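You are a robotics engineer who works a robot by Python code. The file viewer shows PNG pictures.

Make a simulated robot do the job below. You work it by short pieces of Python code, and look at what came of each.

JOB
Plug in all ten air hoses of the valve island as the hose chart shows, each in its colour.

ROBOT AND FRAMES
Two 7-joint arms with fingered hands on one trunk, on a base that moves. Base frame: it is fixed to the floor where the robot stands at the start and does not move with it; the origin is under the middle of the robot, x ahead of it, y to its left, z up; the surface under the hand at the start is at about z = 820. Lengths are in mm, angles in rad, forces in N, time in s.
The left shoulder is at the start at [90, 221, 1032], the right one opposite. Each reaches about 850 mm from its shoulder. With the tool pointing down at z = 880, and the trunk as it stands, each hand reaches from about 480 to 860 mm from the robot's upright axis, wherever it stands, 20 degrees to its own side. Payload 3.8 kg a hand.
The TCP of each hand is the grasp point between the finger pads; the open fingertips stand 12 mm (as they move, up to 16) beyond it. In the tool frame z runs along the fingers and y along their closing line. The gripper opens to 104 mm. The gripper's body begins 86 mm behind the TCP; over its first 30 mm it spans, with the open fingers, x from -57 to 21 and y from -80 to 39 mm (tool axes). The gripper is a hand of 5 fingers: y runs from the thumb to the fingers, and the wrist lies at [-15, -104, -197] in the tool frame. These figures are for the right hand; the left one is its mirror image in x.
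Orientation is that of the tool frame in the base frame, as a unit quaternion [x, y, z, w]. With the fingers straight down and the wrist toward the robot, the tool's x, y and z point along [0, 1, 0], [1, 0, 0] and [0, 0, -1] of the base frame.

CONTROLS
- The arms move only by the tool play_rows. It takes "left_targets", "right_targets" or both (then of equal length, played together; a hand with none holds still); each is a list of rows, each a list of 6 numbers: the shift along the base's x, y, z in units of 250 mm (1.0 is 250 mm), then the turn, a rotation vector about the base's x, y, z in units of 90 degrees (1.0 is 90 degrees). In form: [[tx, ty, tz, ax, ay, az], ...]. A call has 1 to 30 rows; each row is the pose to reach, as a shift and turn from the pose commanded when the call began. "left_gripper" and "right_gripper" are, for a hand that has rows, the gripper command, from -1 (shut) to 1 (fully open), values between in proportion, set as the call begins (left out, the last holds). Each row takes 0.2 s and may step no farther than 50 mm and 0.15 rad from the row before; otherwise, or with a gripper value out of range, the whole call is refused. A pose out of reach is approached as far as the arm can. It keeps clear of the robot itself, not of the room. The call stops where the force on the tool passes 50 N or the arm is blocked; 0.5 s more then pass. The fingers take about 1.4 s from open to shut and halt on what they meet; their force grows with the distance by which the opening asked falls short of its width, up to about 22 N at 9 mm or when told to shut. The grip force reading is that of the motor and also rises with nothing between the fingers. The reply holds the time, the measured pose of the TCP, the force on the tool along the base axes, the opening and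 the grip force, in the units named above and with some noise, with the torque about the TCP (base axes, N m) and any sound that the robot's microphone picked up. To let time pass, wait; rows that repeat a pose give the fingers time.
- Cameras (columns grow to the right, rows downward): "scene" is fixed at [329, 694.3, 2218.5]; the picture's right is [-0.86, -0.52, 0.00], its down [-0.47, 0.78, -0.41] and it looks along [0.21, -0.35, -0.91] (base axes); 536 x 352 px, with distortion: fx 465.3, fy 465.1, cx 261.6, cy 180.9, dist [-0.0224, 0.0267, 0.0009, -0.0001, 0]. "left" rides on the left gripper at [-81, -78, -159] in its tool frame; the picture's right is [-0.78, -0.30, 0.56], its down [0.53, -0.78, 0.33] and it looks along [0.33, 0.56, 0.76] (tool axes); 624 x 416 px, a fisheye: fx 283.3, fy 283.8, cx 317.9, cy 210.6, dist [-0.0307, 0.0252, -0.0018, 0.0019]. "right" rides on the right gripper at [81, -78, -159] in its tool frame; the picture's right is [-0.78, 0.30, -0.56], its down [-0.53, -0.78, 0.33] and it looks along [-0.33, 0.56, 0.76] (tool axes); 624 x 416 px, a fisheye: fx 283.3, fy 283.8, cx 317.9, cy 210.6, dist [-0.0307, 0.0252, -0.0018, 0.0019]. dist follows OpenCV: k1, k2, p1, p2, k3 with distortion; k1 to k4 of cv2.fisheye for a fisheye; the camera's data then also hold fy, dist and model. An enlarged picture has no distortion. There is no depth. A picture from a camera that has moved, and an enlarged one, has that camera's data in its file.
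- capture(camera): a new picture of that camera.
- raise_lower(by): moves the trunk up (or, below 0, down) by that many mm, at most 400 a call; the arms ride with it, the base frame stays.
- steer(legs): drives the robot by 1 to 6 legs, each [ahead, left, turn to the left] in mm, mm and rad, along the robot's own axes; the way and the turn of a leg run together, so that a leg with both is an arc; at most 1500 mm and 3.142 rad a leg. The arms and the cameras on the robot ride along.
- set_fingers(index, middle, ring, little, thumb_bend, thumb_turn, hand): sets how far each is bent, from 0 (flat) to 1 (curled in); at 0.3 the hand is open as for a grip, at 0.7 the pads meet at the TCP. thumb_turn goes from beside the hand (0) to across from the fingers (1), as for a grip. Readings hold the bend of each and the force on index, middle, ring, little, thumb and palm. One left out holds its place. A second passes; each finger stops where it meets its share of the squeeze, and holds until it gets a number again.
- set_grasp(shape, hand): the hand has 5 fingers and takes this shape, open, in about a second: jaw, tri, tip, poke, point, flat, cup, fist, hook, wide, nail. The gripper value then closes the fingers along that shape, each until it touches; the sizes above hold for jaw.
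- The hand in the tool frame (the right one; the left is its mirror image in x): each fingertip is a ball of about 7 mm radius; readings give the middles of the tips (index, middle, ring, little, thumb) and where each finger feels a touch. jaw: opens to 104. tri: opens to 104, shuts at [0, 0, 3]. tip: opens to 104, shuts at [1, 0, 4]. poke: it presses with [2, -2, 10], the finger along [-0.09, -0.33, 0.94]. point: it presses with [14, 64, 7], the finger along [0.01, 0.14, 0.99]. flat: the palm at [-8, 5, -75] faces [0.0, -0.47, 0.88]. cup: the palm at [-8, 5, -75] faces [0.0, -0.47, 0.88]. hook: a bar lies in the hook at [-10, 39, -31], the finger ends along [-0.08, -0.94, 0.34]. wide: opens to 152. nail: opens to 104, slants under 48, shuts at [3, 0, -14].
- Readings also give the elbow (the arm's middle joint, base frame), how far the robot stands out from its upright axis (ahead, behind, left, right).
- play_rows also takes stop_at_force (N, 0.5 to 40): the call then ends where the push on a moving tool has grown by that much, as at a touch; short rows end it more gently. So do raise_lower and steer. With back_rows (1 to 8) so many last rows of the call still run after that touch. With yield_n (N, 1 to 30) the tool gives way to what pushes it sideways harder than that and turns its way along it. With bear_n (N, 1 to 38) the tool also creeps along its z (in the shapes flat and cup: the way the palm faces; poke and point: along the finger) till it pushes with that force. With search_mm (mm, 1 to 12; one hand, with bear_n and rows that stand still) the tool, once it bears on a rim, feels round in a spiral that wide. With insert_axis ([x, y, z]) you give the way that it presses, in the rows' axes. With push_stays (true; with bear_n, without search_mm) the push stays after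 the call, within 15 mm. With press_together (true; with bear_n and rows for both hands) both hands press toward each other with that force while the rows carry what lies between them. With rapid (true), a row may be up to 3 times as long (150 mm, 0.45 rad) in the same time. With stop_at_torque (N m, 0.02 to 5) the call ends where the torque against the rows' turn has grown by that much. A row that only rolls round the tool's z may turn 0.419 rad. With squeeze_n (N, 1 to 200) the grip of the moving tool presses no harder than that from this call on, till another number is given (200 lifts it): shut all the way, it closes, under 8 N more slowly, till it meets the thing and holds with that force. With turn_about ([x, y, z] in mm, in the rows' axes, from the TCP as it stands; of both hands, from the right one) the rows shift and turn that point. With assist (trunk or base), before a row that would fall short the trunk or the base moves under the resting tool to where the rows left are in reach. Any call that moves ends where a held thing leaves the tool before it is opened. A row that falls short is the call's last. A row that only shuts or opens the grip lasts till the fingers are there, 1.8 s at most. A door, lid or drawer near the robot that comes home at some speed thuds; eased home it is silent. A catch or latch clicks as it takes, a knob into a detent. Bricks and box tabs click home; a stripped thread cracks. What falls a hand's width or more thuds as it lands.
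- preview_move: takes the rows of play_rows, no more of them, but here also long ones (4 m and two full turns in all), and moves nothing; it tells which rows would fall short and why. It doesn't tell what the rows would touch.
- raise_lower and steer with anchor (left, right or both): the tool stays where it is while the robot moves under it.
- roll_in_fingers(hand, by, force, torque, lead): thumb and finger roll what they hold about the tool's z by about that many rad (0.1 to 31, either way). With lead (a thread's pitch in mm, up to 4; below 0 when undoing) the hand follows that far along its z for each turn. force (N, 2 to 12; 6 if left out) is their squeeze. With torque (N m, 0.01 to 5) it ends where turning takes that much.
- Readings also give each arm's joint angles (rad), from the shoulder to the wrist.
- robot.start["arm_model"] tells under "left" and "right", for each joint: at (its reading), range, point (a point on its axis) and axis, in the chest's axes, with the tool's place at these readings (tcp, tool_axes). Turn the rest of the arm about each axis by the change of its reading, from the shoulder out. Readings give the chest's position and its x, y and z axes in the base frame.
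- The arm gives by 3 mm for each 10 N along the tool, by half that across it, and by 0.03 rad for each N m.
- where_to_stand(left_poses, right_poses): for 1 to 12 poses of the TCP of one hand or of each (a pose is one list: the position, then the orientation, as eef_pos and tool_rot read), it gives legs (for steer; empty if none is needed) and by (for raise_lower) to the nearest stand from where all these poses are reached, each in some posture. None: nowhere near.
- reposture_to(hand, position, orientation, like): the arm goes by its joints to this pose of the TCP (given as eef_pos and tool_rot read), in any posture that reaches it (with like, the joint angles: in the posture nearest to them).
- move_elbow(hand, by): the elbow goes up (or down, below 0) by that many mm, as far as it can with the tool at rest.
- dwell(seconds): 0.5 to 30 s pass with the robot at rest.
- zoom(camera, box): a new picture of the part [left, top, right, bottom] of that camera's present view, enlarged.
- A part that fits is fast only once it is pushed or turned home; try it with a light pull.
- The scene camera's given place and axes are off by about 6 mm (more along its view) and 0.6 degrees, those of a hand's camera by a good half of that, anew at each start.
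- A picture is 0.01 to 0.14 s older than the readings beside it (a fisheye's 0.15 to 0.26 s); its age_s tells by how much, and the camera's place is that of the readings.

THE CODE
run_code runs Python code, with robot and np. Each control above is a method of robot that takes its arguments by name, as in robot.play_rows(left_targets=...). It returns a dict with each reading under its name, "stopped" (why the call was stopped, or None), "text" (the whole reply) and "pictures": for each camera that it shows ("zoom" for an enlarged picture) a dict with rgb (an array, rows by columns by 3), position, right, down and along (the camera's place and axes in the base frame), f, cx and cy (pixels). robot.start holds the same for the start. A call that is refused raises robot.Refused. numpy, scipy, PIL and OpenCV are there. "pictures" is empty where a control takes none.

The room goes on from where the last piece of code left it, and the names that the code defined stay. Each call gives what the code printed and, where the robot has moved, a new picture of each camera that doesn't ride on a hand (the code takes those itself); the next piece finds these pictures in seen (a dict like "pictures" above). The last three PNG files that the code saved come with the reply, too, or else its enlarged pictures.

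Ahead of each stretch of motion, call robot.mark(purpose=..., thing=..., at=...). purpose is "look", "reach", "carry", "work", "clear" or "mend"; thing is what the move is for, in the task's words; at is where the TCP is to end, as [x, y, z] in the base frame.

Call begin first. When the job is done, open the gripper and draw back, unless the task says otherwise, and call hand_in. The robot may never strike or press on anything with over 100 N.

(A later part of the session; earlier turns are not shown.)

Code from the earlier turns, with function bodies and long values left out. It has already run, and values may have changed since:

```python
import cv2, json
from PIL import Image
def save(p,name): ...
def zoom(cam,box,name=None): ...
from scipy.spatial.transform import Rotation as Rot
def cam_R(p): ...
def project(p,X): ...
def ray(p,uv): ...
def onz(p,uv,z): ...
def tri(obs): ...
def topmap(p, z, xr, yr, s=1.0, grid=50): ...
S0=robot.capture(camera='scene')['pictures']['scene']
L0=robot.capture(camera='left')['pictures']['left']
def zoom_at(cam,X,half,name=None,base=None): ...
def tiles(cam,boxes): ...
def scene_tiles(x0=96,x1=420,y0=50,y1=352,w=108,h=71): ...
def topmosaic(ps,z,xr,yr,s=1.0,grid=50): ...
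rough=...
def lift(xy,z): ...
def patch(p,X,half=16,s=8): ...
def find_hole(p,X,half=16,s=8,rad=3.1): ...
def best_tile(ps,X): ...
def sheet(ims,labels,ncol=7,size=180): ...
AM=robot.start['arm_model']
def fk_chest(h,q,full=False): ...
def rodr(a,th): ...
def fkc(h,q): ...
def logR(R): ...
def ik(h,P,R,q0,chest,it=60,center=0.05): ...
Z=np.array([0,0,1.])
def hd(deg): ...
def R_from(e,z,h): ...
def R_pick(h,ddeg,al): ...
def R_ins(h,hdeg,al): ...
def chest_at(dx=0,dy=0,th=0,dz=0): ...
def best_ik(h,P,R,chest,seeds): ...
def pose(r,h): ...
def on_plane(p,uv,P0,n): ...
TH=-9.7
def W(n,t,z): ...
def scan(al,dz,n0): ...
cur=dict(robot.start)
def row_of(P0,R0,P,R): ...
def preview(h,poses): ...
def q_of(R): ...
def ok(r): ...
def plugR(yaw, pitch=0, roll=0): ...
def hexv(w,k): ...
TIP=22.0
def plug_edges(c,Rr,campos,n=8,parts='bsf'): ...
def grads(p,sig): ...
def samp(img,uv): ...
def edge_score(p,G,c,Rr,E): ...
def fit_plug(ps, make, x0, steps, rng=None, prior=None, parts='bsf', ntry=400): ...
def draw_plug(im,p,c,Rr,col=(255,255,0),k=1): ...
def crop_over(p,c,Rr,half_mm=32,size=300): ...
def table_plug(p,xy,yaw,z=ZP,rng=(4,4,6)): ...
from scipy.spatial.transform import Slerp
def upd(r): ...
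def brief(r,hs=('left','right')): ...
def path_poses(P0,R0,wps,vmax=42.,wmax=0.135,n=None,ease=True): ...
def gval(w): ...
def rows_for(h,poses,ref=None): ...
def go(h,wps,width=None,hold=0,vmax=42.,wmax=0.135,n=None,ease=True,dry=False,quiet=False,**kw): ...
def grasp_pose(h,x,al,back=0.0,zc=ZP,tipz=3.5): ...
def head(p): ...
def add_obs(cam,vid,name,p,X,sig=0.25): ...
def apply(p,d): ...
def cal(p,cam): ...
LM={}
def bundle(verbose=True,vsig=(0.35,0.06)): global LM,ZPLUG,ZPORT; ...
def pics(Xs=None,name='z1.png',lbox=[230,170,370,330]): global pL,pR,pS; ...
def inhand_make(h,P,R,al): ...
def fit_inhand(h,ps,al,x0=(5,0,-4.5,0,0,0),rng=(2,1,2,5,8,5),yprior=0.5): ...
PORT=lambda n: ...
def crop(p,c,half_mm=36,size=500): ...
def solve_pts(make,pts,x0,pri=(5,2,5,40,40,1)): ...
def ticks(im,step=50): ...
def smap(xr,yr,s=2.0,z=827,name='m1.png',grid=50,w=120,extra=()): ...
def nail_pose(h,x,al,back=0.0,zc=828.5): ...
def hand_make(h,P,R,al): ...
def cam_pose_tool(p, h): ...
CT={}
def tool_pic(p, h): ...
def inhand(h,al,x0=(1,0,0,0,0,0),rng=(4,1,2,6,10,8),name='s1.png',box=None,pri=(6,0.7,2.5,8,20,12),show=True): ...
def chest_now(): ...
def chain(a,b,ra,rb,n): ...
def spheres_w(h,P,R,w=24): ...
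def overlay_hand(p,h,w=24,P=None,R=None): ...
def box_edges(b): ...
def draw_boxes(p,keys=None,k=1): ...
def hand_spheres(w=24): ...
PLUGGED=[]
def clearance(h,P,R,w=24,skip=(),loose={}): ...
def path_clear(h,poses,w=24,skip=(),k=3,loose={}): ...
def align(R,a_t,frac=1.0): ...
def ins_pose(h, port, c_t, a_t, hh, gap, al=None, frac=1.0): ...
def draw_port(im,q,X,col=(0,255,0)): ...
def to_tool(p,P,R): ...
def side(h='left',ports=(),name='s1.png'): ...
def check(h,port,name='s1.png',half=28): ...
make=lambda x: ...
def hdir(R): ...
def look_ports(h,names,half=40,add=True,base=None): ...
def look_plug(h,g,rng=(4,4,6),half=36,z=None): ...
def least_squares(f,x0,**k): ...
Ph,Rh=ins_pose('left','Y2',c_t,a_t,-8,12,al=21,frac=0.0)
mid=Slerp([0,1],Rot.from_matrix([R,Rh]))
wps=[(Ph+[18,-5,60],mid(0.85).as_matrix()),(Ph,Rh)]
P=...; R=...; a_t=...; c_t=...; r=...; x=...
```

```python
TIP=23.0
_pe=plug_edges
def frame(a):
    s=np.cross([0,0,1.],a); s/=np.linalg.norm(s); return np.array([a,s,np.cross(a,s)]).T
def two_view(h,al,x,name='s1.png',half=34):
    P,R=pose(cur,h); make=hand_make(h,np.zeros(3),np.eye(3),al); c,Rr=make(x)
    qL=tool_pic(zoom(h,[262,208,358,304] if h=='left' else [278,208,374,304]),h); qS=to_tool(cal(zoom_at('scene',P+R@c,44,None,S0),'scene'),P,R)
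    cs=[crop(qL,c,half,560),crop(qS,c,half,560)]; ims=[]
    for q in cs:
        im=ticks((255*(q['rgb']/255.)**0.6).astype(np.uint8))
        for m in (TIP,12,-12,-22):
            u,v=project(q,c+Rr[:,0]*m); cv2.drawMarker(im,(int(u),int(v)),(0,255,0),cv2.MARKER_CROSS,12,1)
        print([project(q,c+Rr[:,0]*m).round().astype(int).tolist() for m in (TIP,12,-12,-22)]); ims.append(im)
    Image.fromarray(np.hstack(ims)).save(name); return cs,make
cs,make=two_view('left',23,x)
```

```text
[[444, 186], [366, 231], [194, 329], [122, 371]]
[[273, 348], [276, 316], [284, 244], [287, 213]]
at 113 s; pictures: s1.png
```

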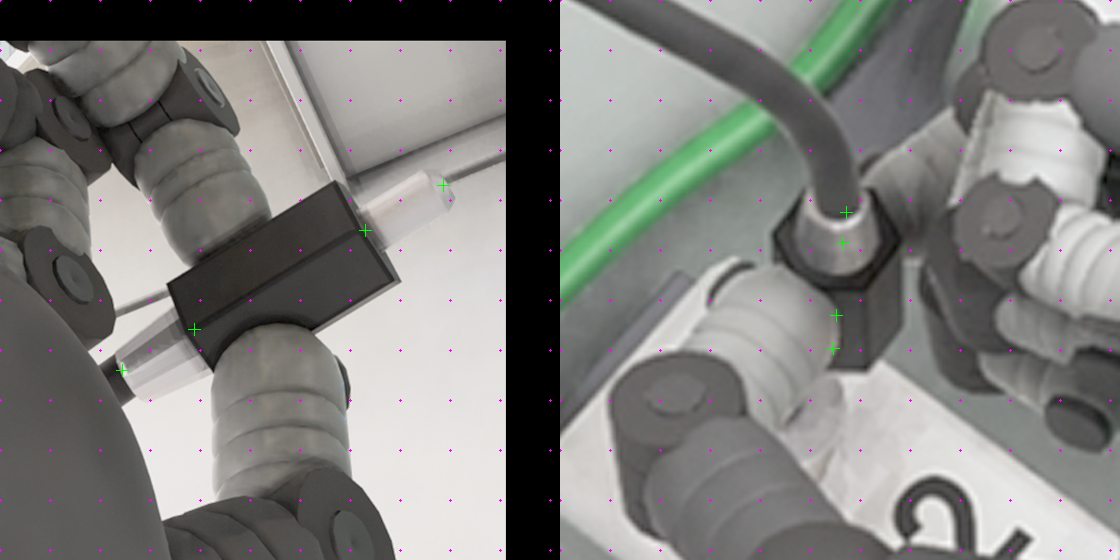

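```python
pts=[(cs[0],(TIP,0,0),(447,187)),(cs[0],(12,0,0),(369,231)),(cs[0],(-12,0,0),(191,331)),(cs[0],(-22,0,0),(126,376)),(cs[1],(-22,0,0),(275,205)),(cs[1],(-12,0,0),(278,240)),(cs[1],(12,0,0),(283,320))]
x1,e=solve_pts(make,pts,x,pri=(20,20,20,20,20,1)); c_t,Rr=make(x1); a_t=Rr[:,0]; print(x1.round(1),np.abs(e).max().round(1),c_t.round(1),a_t.round(3))
P,R=pose(cur,'left'); print('tip',(P+R@(c_t+TIP*a_t)-LM['Y2']).round(1),'axis',(R@a_t).round(3))
R2=align(R,a_t,0.8); P2=LM['Y2']-R2@(c_t+TIP*a_t); print(clearance('left',P2-[0,0,12],R2)[:3])
robot.mark(purpose='work',thing='push the plug into Y2',at=[float(v) for v in P2-[0,0,11]])
r=go('left',[(P2+[0,0,4],R2)],vmax=6,wmax=0.05,hold=1)
c2,a2,x2,im=inhand('left',23,x0=x1,rng=(1,.5,1,5,5,10),name=None,pri=(6,0.7,2.5,12,20,40))
Image.fromarray(np.hstack([cv2.resize(im,(624,624)),side('left',['Y2'],None)])).save('s1.png')
P,R=pose(cur,'left'); print('tip',(P+R@(c_t+TIP*a_t)-LM['Y2']).round(1),'axis',(R@a_t).round(3))
```

```text
[ 5.6  0.2  1.6  6.9 -7.3 23.9] 1.8 [ -9.   -0.5 -11.8] [-0.956  0.119  0.268]
tip [-5.6 -3.2 12. ] axis [-0.126 -0.087 -0.988]
[(9.1, 'cY2', 'idx'), (14.2, 'cY1', 'palm'), (20.9, 'Y', 'idx')]
t 113.8 stopped None
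  left pos [456.0, 37.1, 917.6] F [0.4, 0.0, -0.9] w 9.4 ff [8.9, 0.0, 0.0, 0.1, 9.1, 0.0] q [0.66, 1.04, -1.18, 2.18, 0.19, -0.2, -0.72]
  > left_touch: [[-3.6, 6.6, -14.9], -, -, -, [-2.5, -9.1, -14.1]]
  > left joints allow a turn about the tool's z of: [3.316, -1.92]
in hand [ 5.7 -0.4  2.7  4.7 -7.8 23.6] score 0.37 centre [ -9.5  -1.1 -12.7] axis [-0.962  0.081  0.26 ] alpha 15.1
tip [-0.4  0.1  5.2] axis [-0.025 -0.02  -0.999]
at 114 s; pictures: scene, s1.png
```

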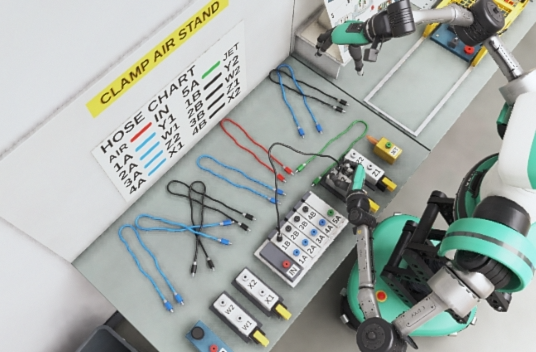

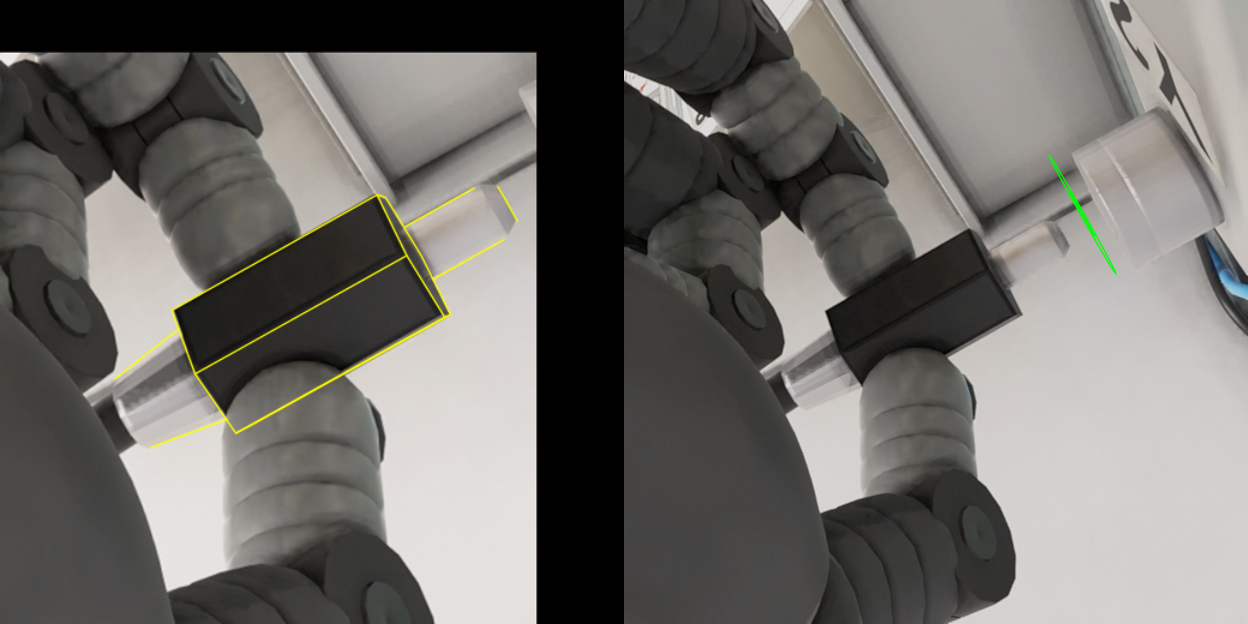

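```python
up=R@(-0.875*CT['left'][1][:,1]-0.48*CT['left'][1][:,0]); up=up*[1,1,0]; up/=np.linalg.norm(up); print(up)
Pa=P+up*1.0+[0.3,0,0]
r=go('left',[(Pa+[0,0,-3],R),(Pa+[0,0,-19],R)],vmax=4,stop_at_force=7)
P,R=pose(cur,'left'); print('tip',(P+R@(c_t+TIP*a_t)-LM['Y2']).round(1),r['left_torque'])
check('left','Y2')
```

```text
[-0.78281899 -0.62224949 -0.        ]
t 115.7 stopped stopped in row 7 (left hand): the force on the tool changed by as much as was asked; the commanded pose now lies on the row's line, as far along as the tool got
  left pos [457.6, 36.1, 905.5] F [0.0, -2.3, 2.3] w 8.2 ff [17.7, 0.0, 0.1, 0.1, 15.1, 0.0] q [0.63, 1.02, -1.16, 2.15, 0.16, -0.19, -0.72]
  > left_touch: [[-6.0, 5.9, -13.1], -, -, -, [-2.3, -8.3, -14.6]]
  > left joints allow a turn about the tool's z of: [3.316, -1.92]
  > stopped in row 7 (left hand): the force on the tool changed by as much as was asked; the commanded pose now lies on the row's line, as far along as the tool got
tip [ 1.1 -1.  -6.9] [-0.06, 0.01, 0.05]
at 116 s; pictures: scene, s1.png
```

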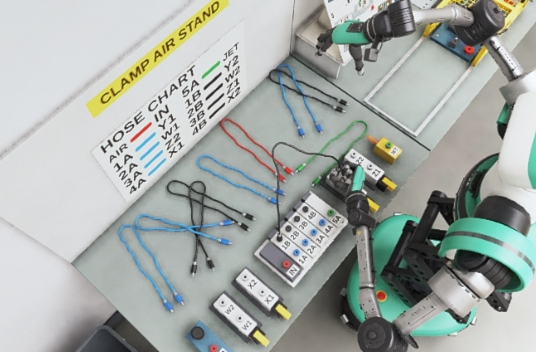

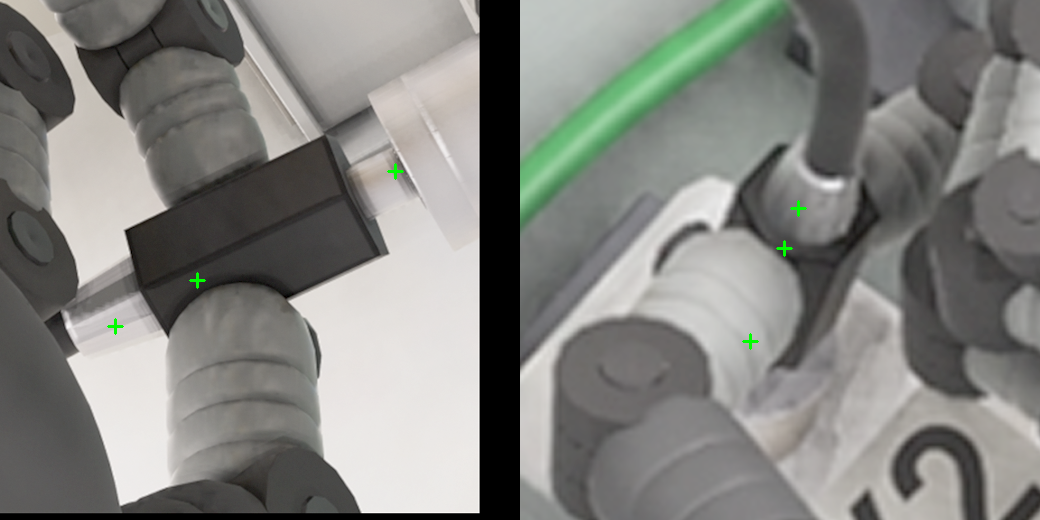

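```python
r=upd(robot.play_rows(left_targets=[[0,0.7/250,0,0,0,0]]*6,bear_n=26,insert_axis=[0,0,-1])); brief(r,['left']); print(r['left_fingertips'],r['left_torque'])
check('left','Y2')
```

```text
t 117.5 stopped None
  left pos [456.1, 34.9, 899.0] F [-1.1, 0.0, 23.1] w 8.3 ff [19.0, 0.0, 0.1, 0.1, 22.2, 0.0] q [0.6, 1.0, -1.16, 2.13, 0.14, -0.16, -0.73]
  > left_mean force: [0.22, -0.37, 19.08]
  > left_touch: [[-3.8, 6.2, -14.4], -, -, -, [2.6, -8.5, -16.1]]
  > right_mean force: [0.16, -0.13, 0.25]
  > left joints allow a turn about the tool's z of: [3.316, -2.094]
[[-3.7, 9.1, -14.4], [8.4, -1.7, -59.3], [25.3, -3.6, -66.9], [37.1, -5.4, -71.0], [1.4, -12.1, -16.3]] [-0.01, 0.39, 0.01]
at 118 s; pictures: scene, s1.png
```

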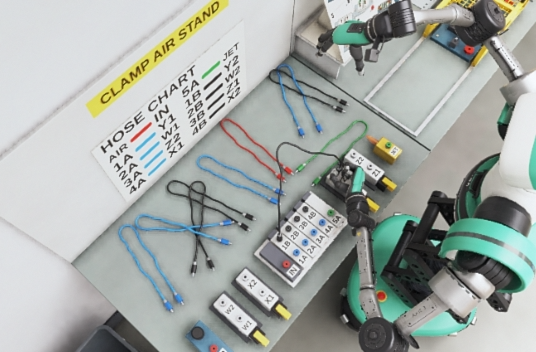

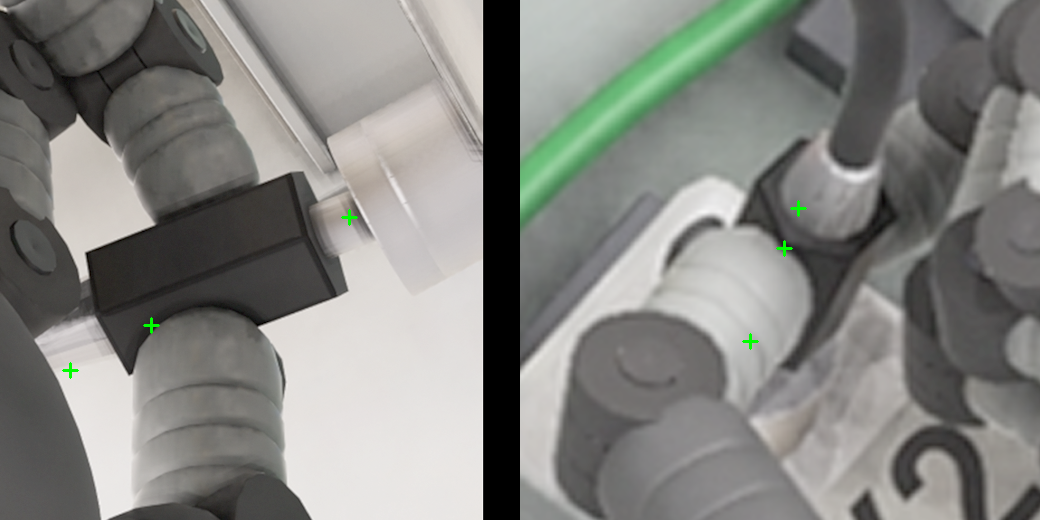

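```python
rows=[[0.5/250,1.3/250,0,0,0,0]]+[[1.0/250,2.6/250,0,0,0,0]]*4
r=upd(robot.play_rows(left_targets=rows,bear_n=24,insert_axis=[0,0,-1])); brief(r,['left']); print(r['left_fingertips'],r['left_torque'])
check('left','Y2')
```

```text
t 118.7 stopped None
  left pos [456.5, 35.3, 898.6] F [-0.6, -3.1, 21.7] w 8.3 ff [21.0, 0.0, 0.0, 0.1, 20.0, 0.1] q [0.6, 1.01, -1.16, 2.13, 0.14, -0.16, -0.73]
  > left_mean force: [-0.84, -3.29, 22.21]
  > left_touch: [[-4.7, 6.1, -13.8], -, -, -, [1.3, -6.9, -16.5]]
  > right_mean force: [0.15, -0.48, -0.08]
  > left joints allow a turn about the tool's z of: [3.316, -2.094]
[[-3.7, 9.1, -14.4], [8.4, -1.7, -59.3], [25.3, -3.6, -66.9], [37.1, -5.4, -71.0], [3.2, -12.0, -16.3]] [0.05, 0.34, 0.06]
at 119 s; pictures: scene, s1.png
```

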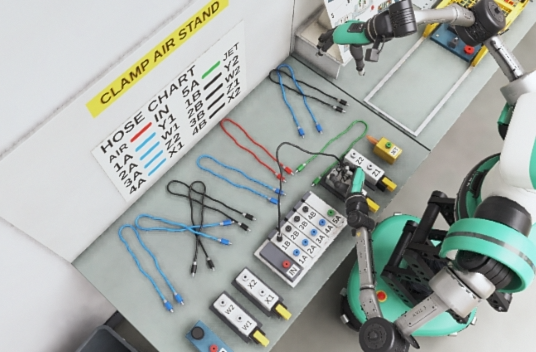

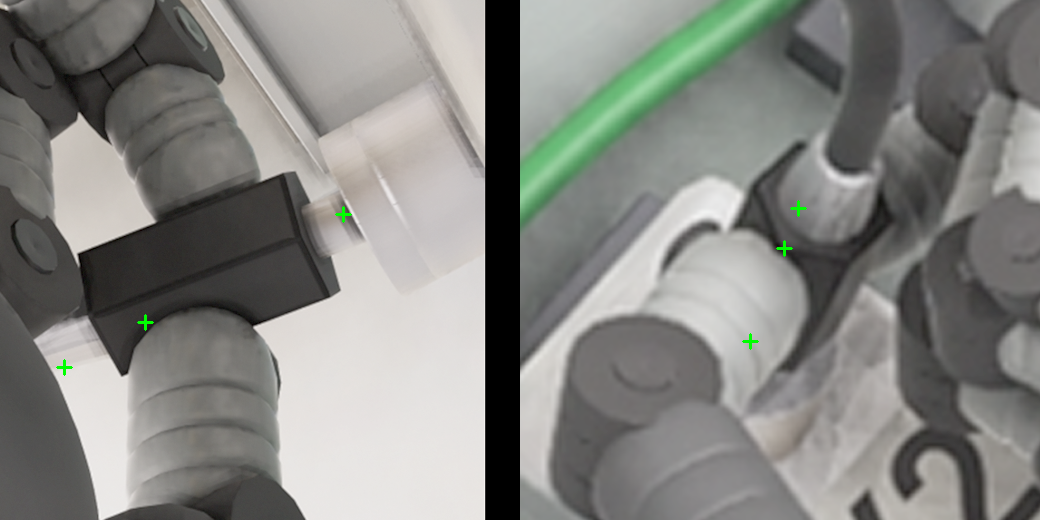

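```python
P,R=pose(cur,'left'); pin=P+R@np.array([-2,-1,-14.5])
Rr_=rodr(hdir(R),np.radians(-6))@R; Pn=pin+[0.5,0.3,1.5]-Rr_@np.array([-2,-1,-14.5]); print(clearance('left',Pn-[0,0,8],Rr_)[:3])
ps=path_poses(P,R,[(Pn-[0,0,1.5],Rr_)],n=3,ease=False); ps.append(ps[-1])
r=upd(robot.play_rows(left_targets=rows_for('left',ps),bear_n=5,insert_axis=[0,0,-1])); brief(r,['left']); print(r['left_fingertips'],r['left_torque'])
check('left','Y2')
```

```text
[(1.0, 'cY2', 'thumb'), (6.9, 'cY1', 'palm'), (12.9, 'Y', 'thumb')]
t 119.8 stopped None
  left pos [458.0, 39.3, 900.8] F [-1.6, -2.5, 6.6] w 8.0 ff [21.0, 0.0, 0.0, 0.0, 18.4, 0.1] q [0.55, 1.01, -1.1, 2.11, 0.16, -0.07, -0.68]
  > left_touch: [[-4.8, 5.7, -14.5], -, -, -, [-0.1, -7.8, -14.9]]
  > left joints allow a turn about the tool's z of: [3.316, -2.094]
[[-3.7, 9.1, -14.4], [8.4, -1.7, -59.3], [25.3, -3.6, -66.9], [37.1, -5.4, -71.0], [-0.4, -12.3, -16.1]] [-0.04, 0.12, 0.05]
at 120 s; pictures: scene, s1.png
```

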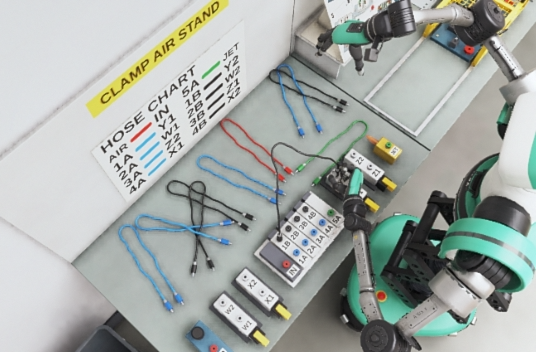

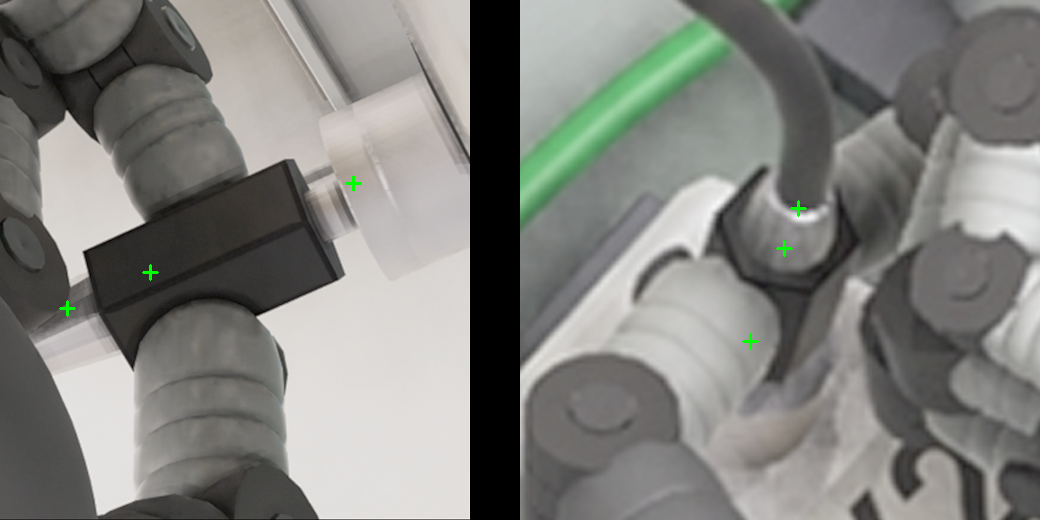

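```python
r=upd(robot.play_rows(left_targets=[[0.3/250,0.5/250,0,0,0,0]]*5,bear_n=27,insert_axis=[0,0,-1])); brief(r,['left']); print(r['left_fingertips'],r['left_torque'])
check('left','Y2')
```

```text
t 121.2 stopped None
  left pos [457.0, 37.7, 892.3] F [-0.1, 0.4, 23.9] w 7.9 ff [20.8, 0.1, 0.0, 0.0, 21.0, 0.0] q [0.52, 0.99, -1.09, 2.08, 0.14, -0.04, -0.69]
  > left_mean force: [-0.62, -0.97, 18.22]
  > left_touch: [[-3.8, 6.6, -14.1], -, -, -, [2.1, -7.1, -15.7]]
  > right_mean force: [-0.13, -0.1, -0.03]
  > left joints allow a turn about the tool's z of: [3.316, -2.094]
  > heard: snap
[[-3.7, 9.1, -14.4], [8.4, -1.7, -59.3], [25.3, -3.6, -66.9], [37.1, -5.4, -71.0], [2.4, -12.7, -17.6]] [-0.01, 0.36, 0.0]
at 121 s; pictures: scene, s1.png
```

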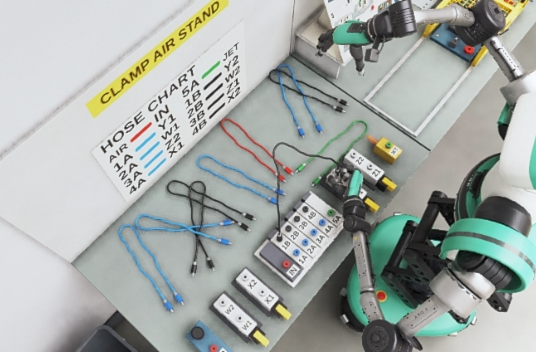

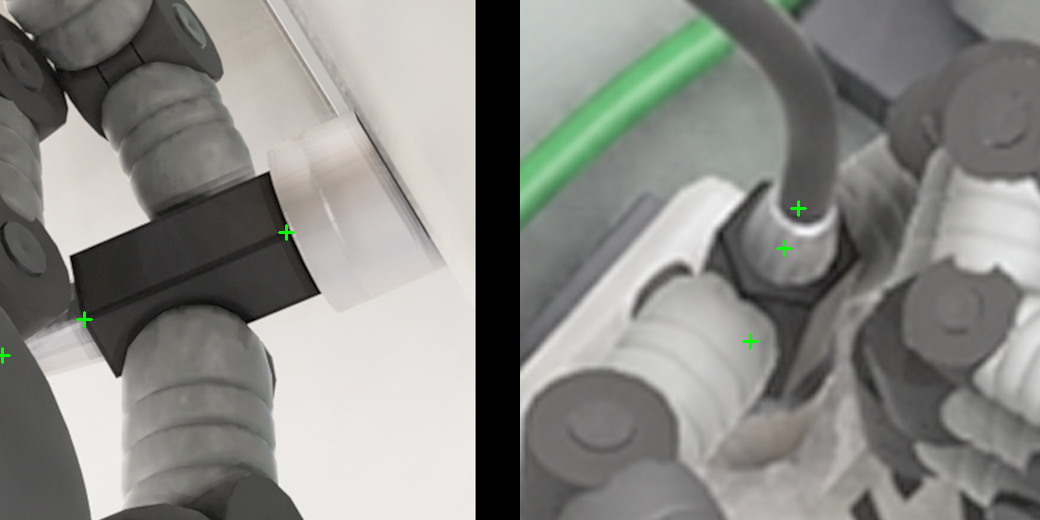

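```python
def pull(h,port):
    robot.mark(purpose='work',thing='light pull on the plug in '+port,at=[float(v) for v in np.array(cur[h+'_eef_pos'])+[0,0,5]])
    r=upd(robot.play_rows(**{h+'_targets':[[0,0,0,0,0,0]]*4},bear_n=4,insert_axis=[0,0,1])); brief(r,[h]); return r
def release(h,port,then=(),back=28,upz=32,width=22):
    P,R=pose(cur,h); d=hdir(R); P1=P+[0,0,-1.0]
    wps=[(P1-d*14+[0,0,5],R),(P1-d*back+[0,0,upz],R)]
    ps=[(P1,R)]*2+path_poses(P1,R,wps,vmax=16,ease=False)
    if then: ps+=path_poses(*ps[-1],list(then))
    robot.mark(purpose='clear',thing='plug in '+port,at=[float(v) for v in ps[-1][0]])
    if port not in PLUGGED: PLUGGED.append(port)
    print('clear',path_clear(h,ps[2:],w=34))
    r=upd(robot.play_rows(**{h+'_targets':rows_for(h,ps),h+'_gripper':gval(width)})); brief(r,[h]); return r
r=pull('left','Y2')
if r['left_ft_force'][2]<-2.5:
    r=release('left','Y2',back=40,upz=50)
    ts,im=smap((330,920),(-290,760),1.35)
```

```text
t 122.3 stopped None
  left pos [458.9, 39.0, 897.9] F [-1.3, -3.2, -9.6] w 7.4 ff [20.3, 0.0, 0.0, 0.1, 17.6, 0.1] q [0.54, 1.01, -1.1, 2.11, 0.15, -0.08, -0.68]
  > left_mean force: [-0.81, -2.39, 5.73]
  > left_touch: [[-5.1, 6.7, -13.7], -, -, -, [-1.7, -7.2, -15.2]]
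  > right_mean force: [0.1, -0.27, -0.11]
  > left joints allow a turn about the tool's z of: [3.316, -2.094]
clear [(3.0, 'PY2', 'idx', 0), (13.0, 'cY2', 'idx', 0), (14.0, 'hY2', 'idx', 0)]
t 124.5 stopped None
  left pos [421.2, 51.6, 952.3] F [-0.6, -0.9, 0.6] w 22.2 ff [0.0, 0.1, 0.0, 0.0, 0.0, 0.0] q [0.46, 1.18, -0.97, 2.35, 0.16, -0.15, -0.63]
  > left joints allow a turn about the tool's z of: [3.316, -1.92]
at 125 s; pictures: scene, m1.png
```

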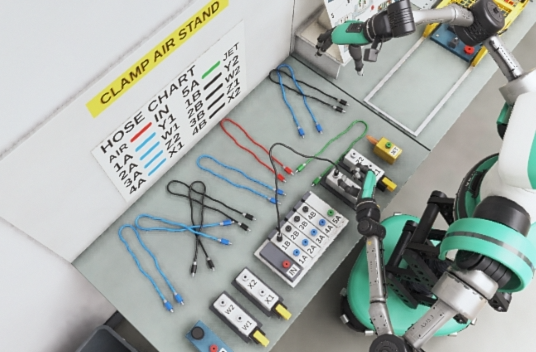

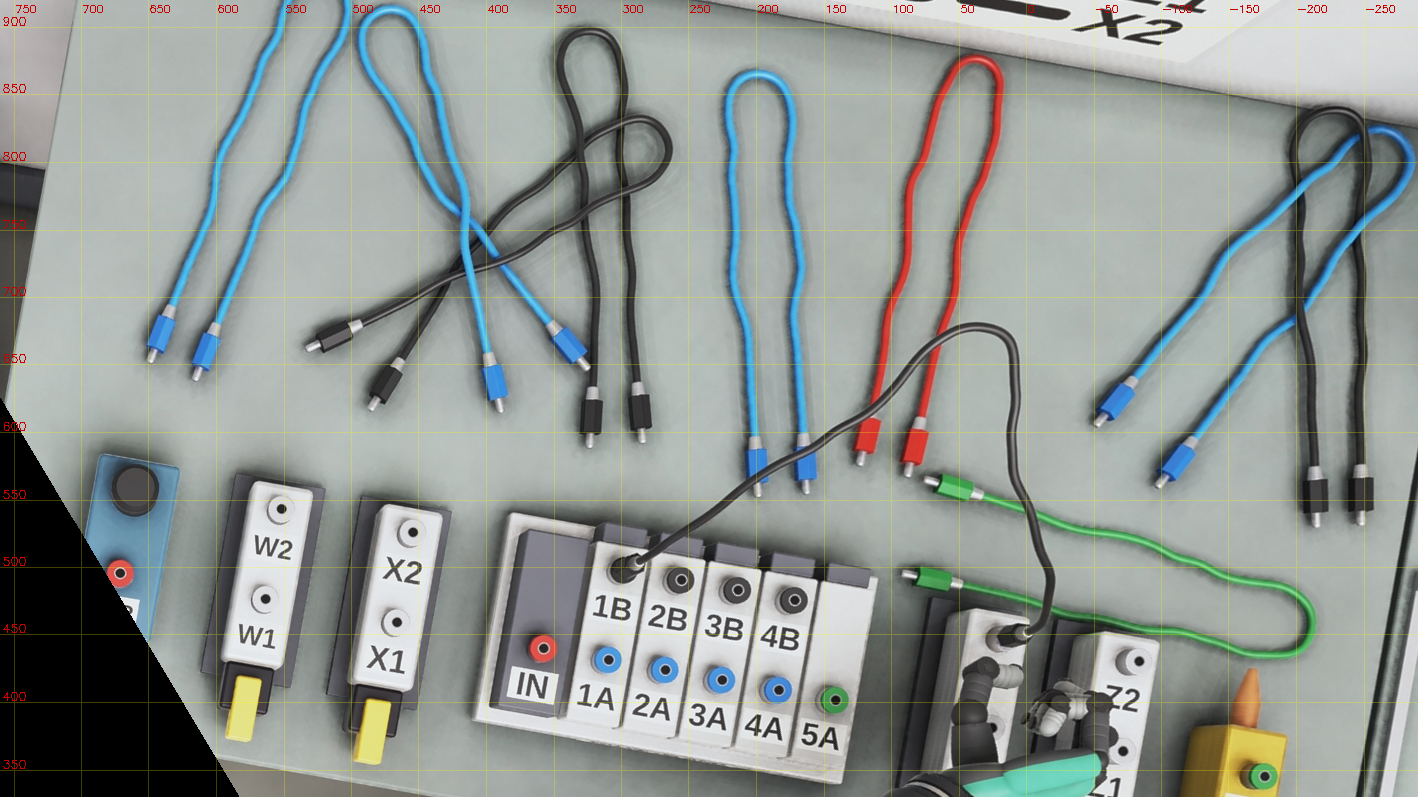

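```python
fr=robot.capture(camera='right')['pictures']['right']; fl=robot.capture(camera='left')['pictures']['left']
qr=cal(fr,'right'); im=cv2.resize(fr['rgb'],None,fx=2,fy=2,interpolation=cv2.INTER_CUBIC); Cs=cal(S0,'scene')['position']
for xy in [(680,37),(612,115),(550,222),(570,10),(500,-17)]:
    X0=np.array([xy[0],xy[1],827.])
    for z in range(860,1101,40):
        X=Cs+(X0-Cs)*(z-Cs[2])/(827-Cs[2]); u,v=project(qr,X)*2; cv2.circle(im,(int(u),int(v)),3 if z%80!=20 else 5,(255,0,255),-1)
        if z in(940,1020): cv2.putText(im,str(z),(int(u)+5,int(v)),0,0.45,(200,0,200),1)
Image.fromarray(im[150:,:800]).save('s1.png'); save(fl,'left.png')
```

```text
at 125 s; pictures: s1.png, left.png
```

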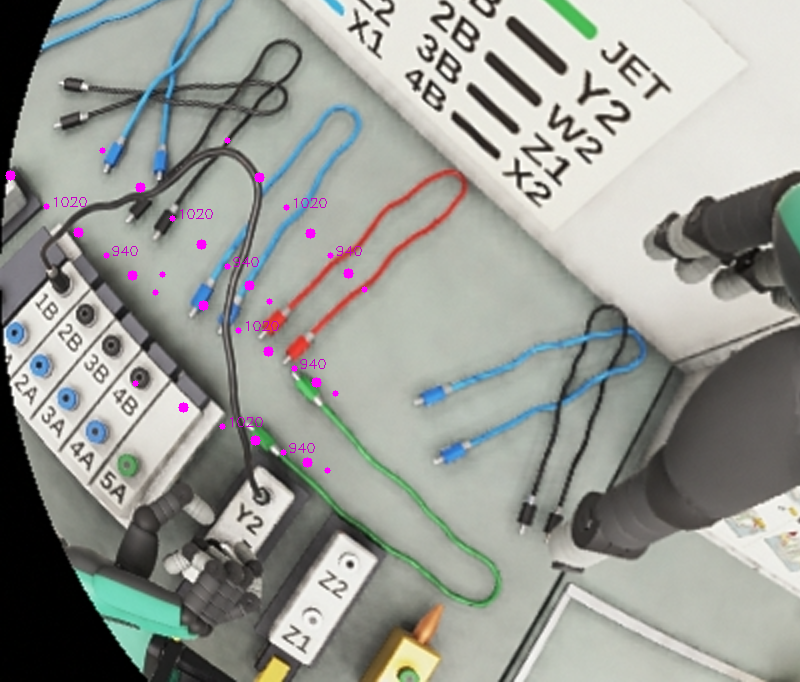

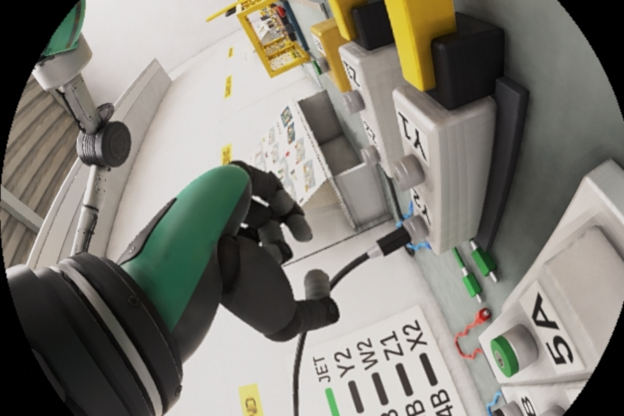

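```python
def floor(p,z=0):
    xs=np.arange(1400,-700,-3.); ys=np.arange(1800,-700,-3.); Y,X=np.meshgrid(ys,xs); Pp=np.stack([X,Y,np.full_like(X,z)],-1)
    uv=project(p,Pp).astype(np.float32); im=cv2.remap(p['rgb'],uv[...,0],uv[...,1],cv2.INTER_LINEAR); im[((Pp-p['position'])@p['along'])<0]=0
    for t0 in (0,560,674):
        c=W(0,t0,0); cv2.circle(im,(int((1800-c[1])/3),int((1400-c[0])/3)),int(320/3),(255,0,255),1)
    V=np.array([W(251,855,0),W(251,-190,0),W(870,-190,0),W(870,855,0)]); cv2.polylines(im,[np.c_[(1800-V[:,1])/3,(1400-V[:,0])/3].astype(np.int32)],True,(255,255,0),1)
    return im
Image.fromarray(np.hstack([floor(cal(L0,'left')),floor(cal(robot.capture(camera='scene')['pictures']['scene'],'scene'))])).save('m1.png')
Image.fromarray(cv2.resize(L0['rgb'][220:416,100:400],None,fx=3,fy=3,interpolation=cv2.INTER_CUBIC)).save('z1.png')
p=zoom('scene',[0,230,186,352],'z2.png')
```

```text
at 125 s; pictures: m1.png, z1.png, z2.png
```

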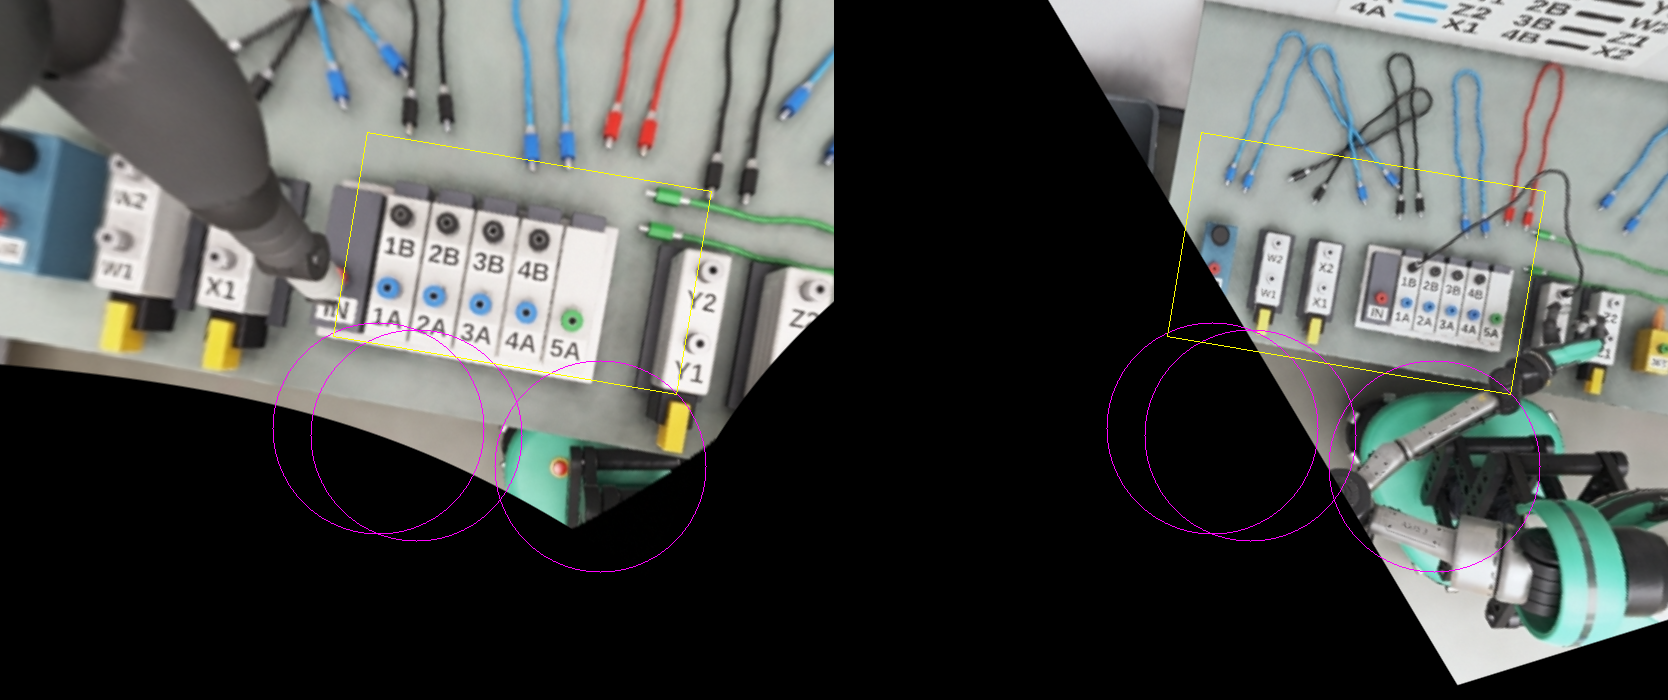

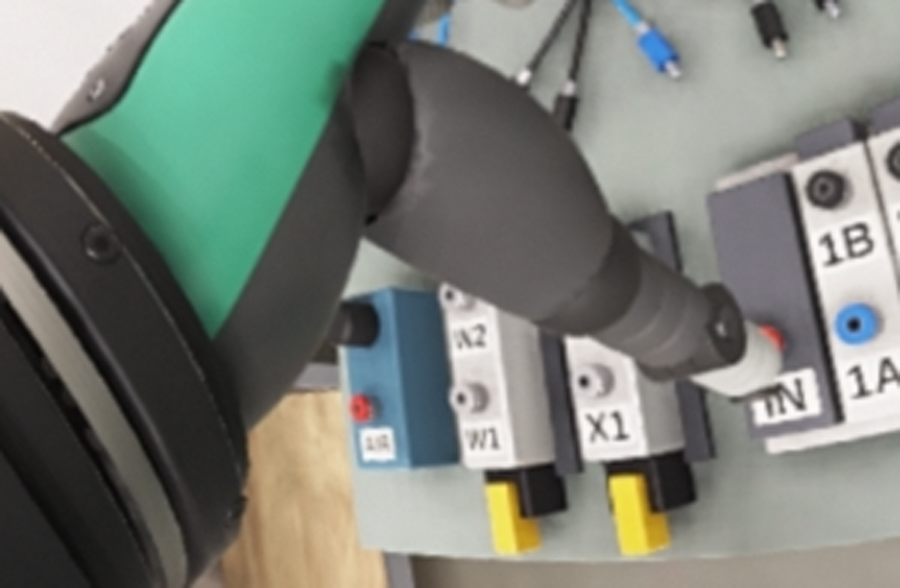

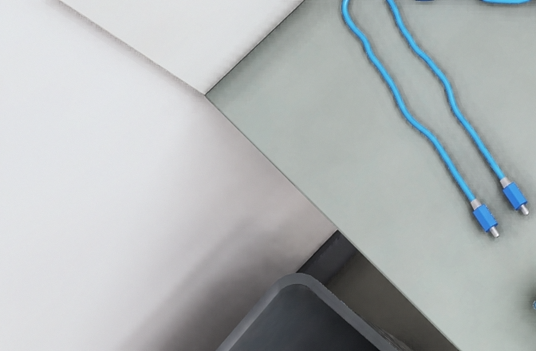

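```python
def go2(lw,rw,lwidth=None,rwidth=None,hold=0,dry=False,vmax=42.,wmax=0.135,**kw):
    st={h:pose(cur,h) for h in ('left','right')}; w={'left':lw,'right':rw}
    n=max(len(path_poses(*st[h],w[h],vmax,wmax)) for h in st); a={}
    for h in st:
        ps=path_poses(*st[h],w[h],vmax,wmax,n=n); a[h+'_targets']=rows_for(h,ps+[ps[-1]]*hold)
    if dry:
        r=robot.preview_move(**a); print(n,'rows:',[l for l in r['text'].split('\n') if 'fingertips' not in l]); return r
    if lwidth is not None: a['left_gripper']=gval(lwidth)
    if rwidth is not None: a['right_gripper']=gval(rwidth)
    r=upd(robot.play_rows(**a,**kw)); brief(r); return r
Rr1=R_pick('right',114.6+9.7,23)
lw=[(np.array([335,170,985.]),R_ins('left',-28,25))]; rw=[(np.array([440,-20,1130.]),Rr1)]
r=go2(lw,rw,dry=True)
if ok(r):
    robot.mark(purpose='reach',thing='black hose plug for 2B',at=[440,-20,1130])
    r=upd(robot.set_grasp(shape='nail',hand='right'))
    r=go2(lw,rw,rwidth=21,hold=1); print(r['left_elbow'],r['right_elbow'],r['stands out'],r['right_fingertips'])
    R2=robot.capture(camera='right')['pictures']['right']; L2=robot.capture(camera='left')['pictures']['left']
    Image.fromarray(np.hstack([L2['rgb'],R2['rgb']])).save('z1.png'); Image.fromarray(floor(cal(R2,'right'))).save('m1.png')
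```

```text
7 rows: ['every row is in reach']
t 127.6 stopped None
  left pos [334.1, 170.6, 984.9] F [-0.8, 0.3, 0.2] w 22.2 ff [0.0, 0.0, 0.0, 0.0, 0.0, 0.0] q [0.66, 1.89, -1.16, 2.48, 0.08, 0.45, -0.3]
  right pos [440.3, -19.6, 1130.6] F [0.4, -0.1, -0.1] w 19.4 ff [0.0, 0.0, 0.1, 0.0, 0.0, 0.1] q [1.52, 0.83, -1.1, 1.98, -1.55, 1.2, -2.46]
  > left joints allow a turn about the tool's z of: [0.175, -1.745]
  > right joints allow a turn about the tool's z of: [2.967, -0.349]
[9.9, 507.8, 1262.3] [251.7, -421.6, 1184.9] [512.0, 316.0, 578.0, 493.0] [[4.4, 11.5, -15.8], [-8.8, -4.2, -48.3], [-25.5, -7.7, -56.9], [-36.1, -7.9, -64.8], [3.3, -15.4, -17.0]]
at 128 s; pictures: scene, z1.png, m1.png
```

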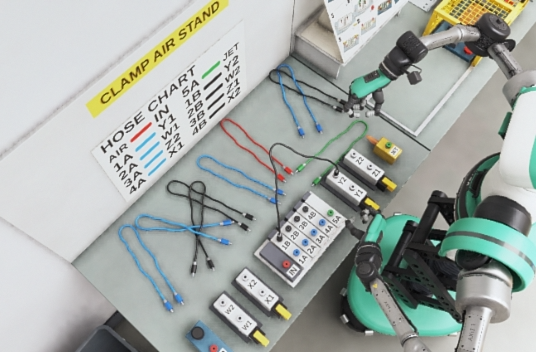

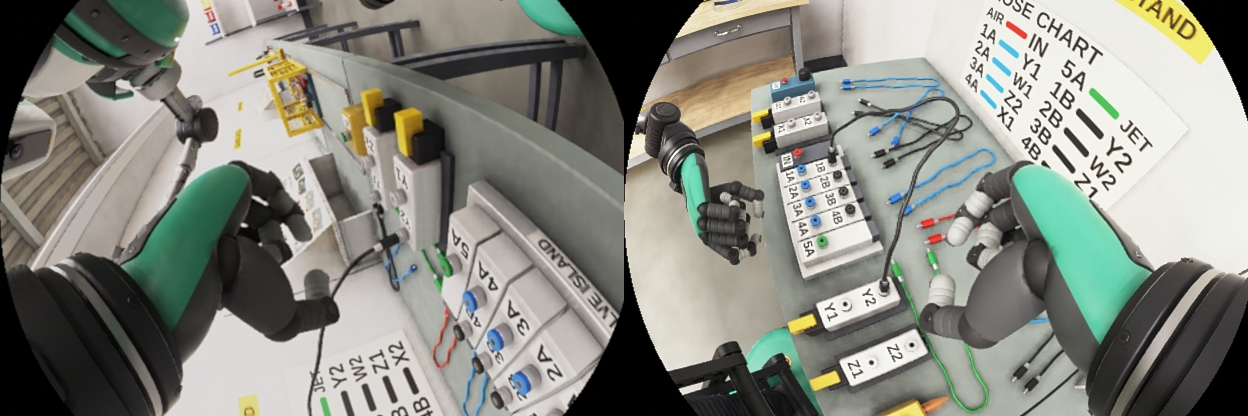

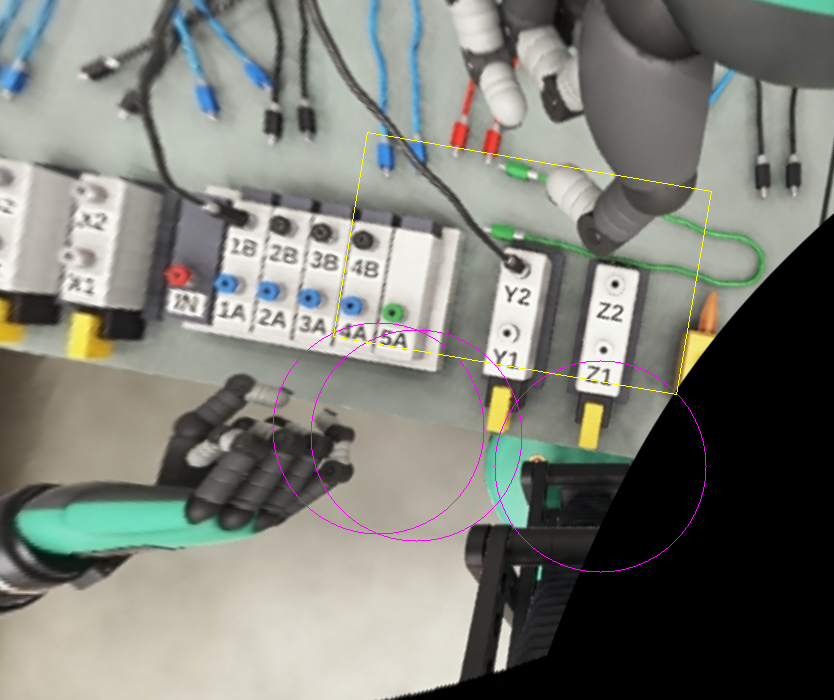

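```python
free=lambda:[n for n in rough if n not in PLUGGED]
print(look_ports('right',free())); print(look_ports('left',free()))
s=bundle()
def chest_model(t0,n0=0,th=0,dz=150):
    f=dz/150; pit=np.radians(16.43-11.18*f); c=np.array([52.8-55.1*f,0,1042.4+159*f]); Rz=rodr(Z,np.radians(TH+th))
    return W(n0,t0,0)+Rz@c,Rz@rodr(np.array([0,1.,0]),pit)
def mir(q): return np.array(q)*[1,1,1,1,-1,-1,-1]
for h in ('left','right'): print(h,AM[h]['at'])
SEED={'pick':{'left':np.array([1.4,0.6,-1.1,1.5,1.4,-1.3,0.0]),'right':np.array([1.5,0.7,-1.1,1.6,-1.5,1.3,-2.4])},'ins':{'left':np.array([0.7,1.0,-1.1,2.1,0.8,-0.4,-1.0])}}
for q in ([1.4,0.6,-1.1,1.5,1.4,-1.3,0.0],[0.7,1.0,-1.1,2.1,0.8,-0.4,-1.0]):
    P_,R_,_,_=fkc('left',q); M=np.diag([1,-1,1.]); Rm=M@R_@np.diag([-1,1,1.])
    for s0 in ([q[0],q[1],q[2],q[3],-q[4],-q[5],x7] for x7 in (-2.5,-1.5,-0.5,0.5)):
        qq,e,m,_=ik('right',M@P_,Rm,s0,(np.zeros(3),np.eye(3)),center=0); print(qq.round(2),round(e,1))
```

```text
{'AIR': ([0.4, 0.0], 0.88), 'W2': ([0.4, -0.1], 0.95), 'W1': ([0.6, -0.2], 0.95), 'X2': ([0.5, -0.3], 0.96), 'X1': ([0.7, -0.2], 0.96), 'IN': ([0.9, -0.2], 0.9), '1A': ([0.9, -0.2], 0.91), '2A': ([1.0, -0.1], 0.92), '3A': ([1.1, -0.1], 0.92), '4A': ([1.2, -0.1], 0.93), '5A': ([1.3, 0.1], 0.92), '2B': ([0.8, -0.0], 0.88), '3B': ([0.9, -0.0], 0.88), '4B': ([1.0, 0.0], 0.88), 'Y1': ([1.4, 0.4], 0.98), 'Z2': ([1.3, 0.9], 0.97), 'Z1': ([1.5, 0.5], 0.97)}
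{'2A': ([-3.7, 0.3], 0.75), '3A': ([-3.7, 1.2], 0.81), '4A': ([-3.5, 2.0], 0.75), '5A': ([-3.4, 2.9], 0.68), '3B': ([-5.3, 1.5], 0.52), '4B': ([-5.2, 2.4], 0.55), 'Y1': ([-3.3, 5.6], 0.89), 'Z2': ([5.4, 4.6], 0.2), 'Z1': ([4.4, 0.3], 0.33), 'JET': ([4.7, -5.6], 0.35)}
scene [-0.23 -0.88 11.6  -0.07 -0.26 -0.27] +- [2.42 2.54 2.77 0.1  0.1  0.1 ]
left [ 2.39  0.75 -2.8  -0.15 -0.14 -0.13] +- [0.48 0.47 0.51 0.07 0.08 0.09]
right [-3.19  0.96  3.   -0.35 -0.26 -0.13] +- [0.82 0.62 0.79 0.09 0.11 0.1 ]
z [883.64 826.55] [0.36 0.49] rms 0.25 worst [('scene0', 'f_2idxPIP', np.float64(1.64)), ('scene0', 'f_2idxDIP', np.float64(0.89)), ('scene0', 'f_idxPIP', np.float64(0.8)), ('scene0', 'f_midDIP', np.float64(0.72))]
views {'left1': np.float64(0.96)}
K3a [547.   17.3 826.6] [0.45 0.48 0.56]
left [1.66731, 1.07024, -0.47839, 2.03907, 1.36642, -2.0101, 0.71489]
right [2.10434, 0.44855, -1.05191, 1.62036, -1.93173, 1.90503, -2.12546]
[ 1.55  0.65 -1.32  1.5  -1.61  1.18 -3.  ] 43.0
[ 1.55  0.65 -1.31  1.5  -1.61  1.19 -3.  ] 43.0
[ 1.54  0.64 -1.31  1.5  -1.61  1.19 -3.  ] 43.1
[ 1.28  0.53 -0.91  1.5  -1.87  1.41  3.  ] 38.3
[ 1.41  1.03 -1.88  2.11 -2.86  0.25 -3.  ] 123.3
[ 1.08  1.05 -1.51  2.1   0.52 -0.29 -0.57] 0.0
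[ 1.51  1.01 -1.99  2.1  -0.09 -0.24  0.2 ] 0.0
[ 1.77  0.91 -2.29  2.1  -0.55 -0.29  0.8 ] 0.0
at 128 s; pictures: 524_zoom.png, 525_zoom.png, 526_zoom.png
```

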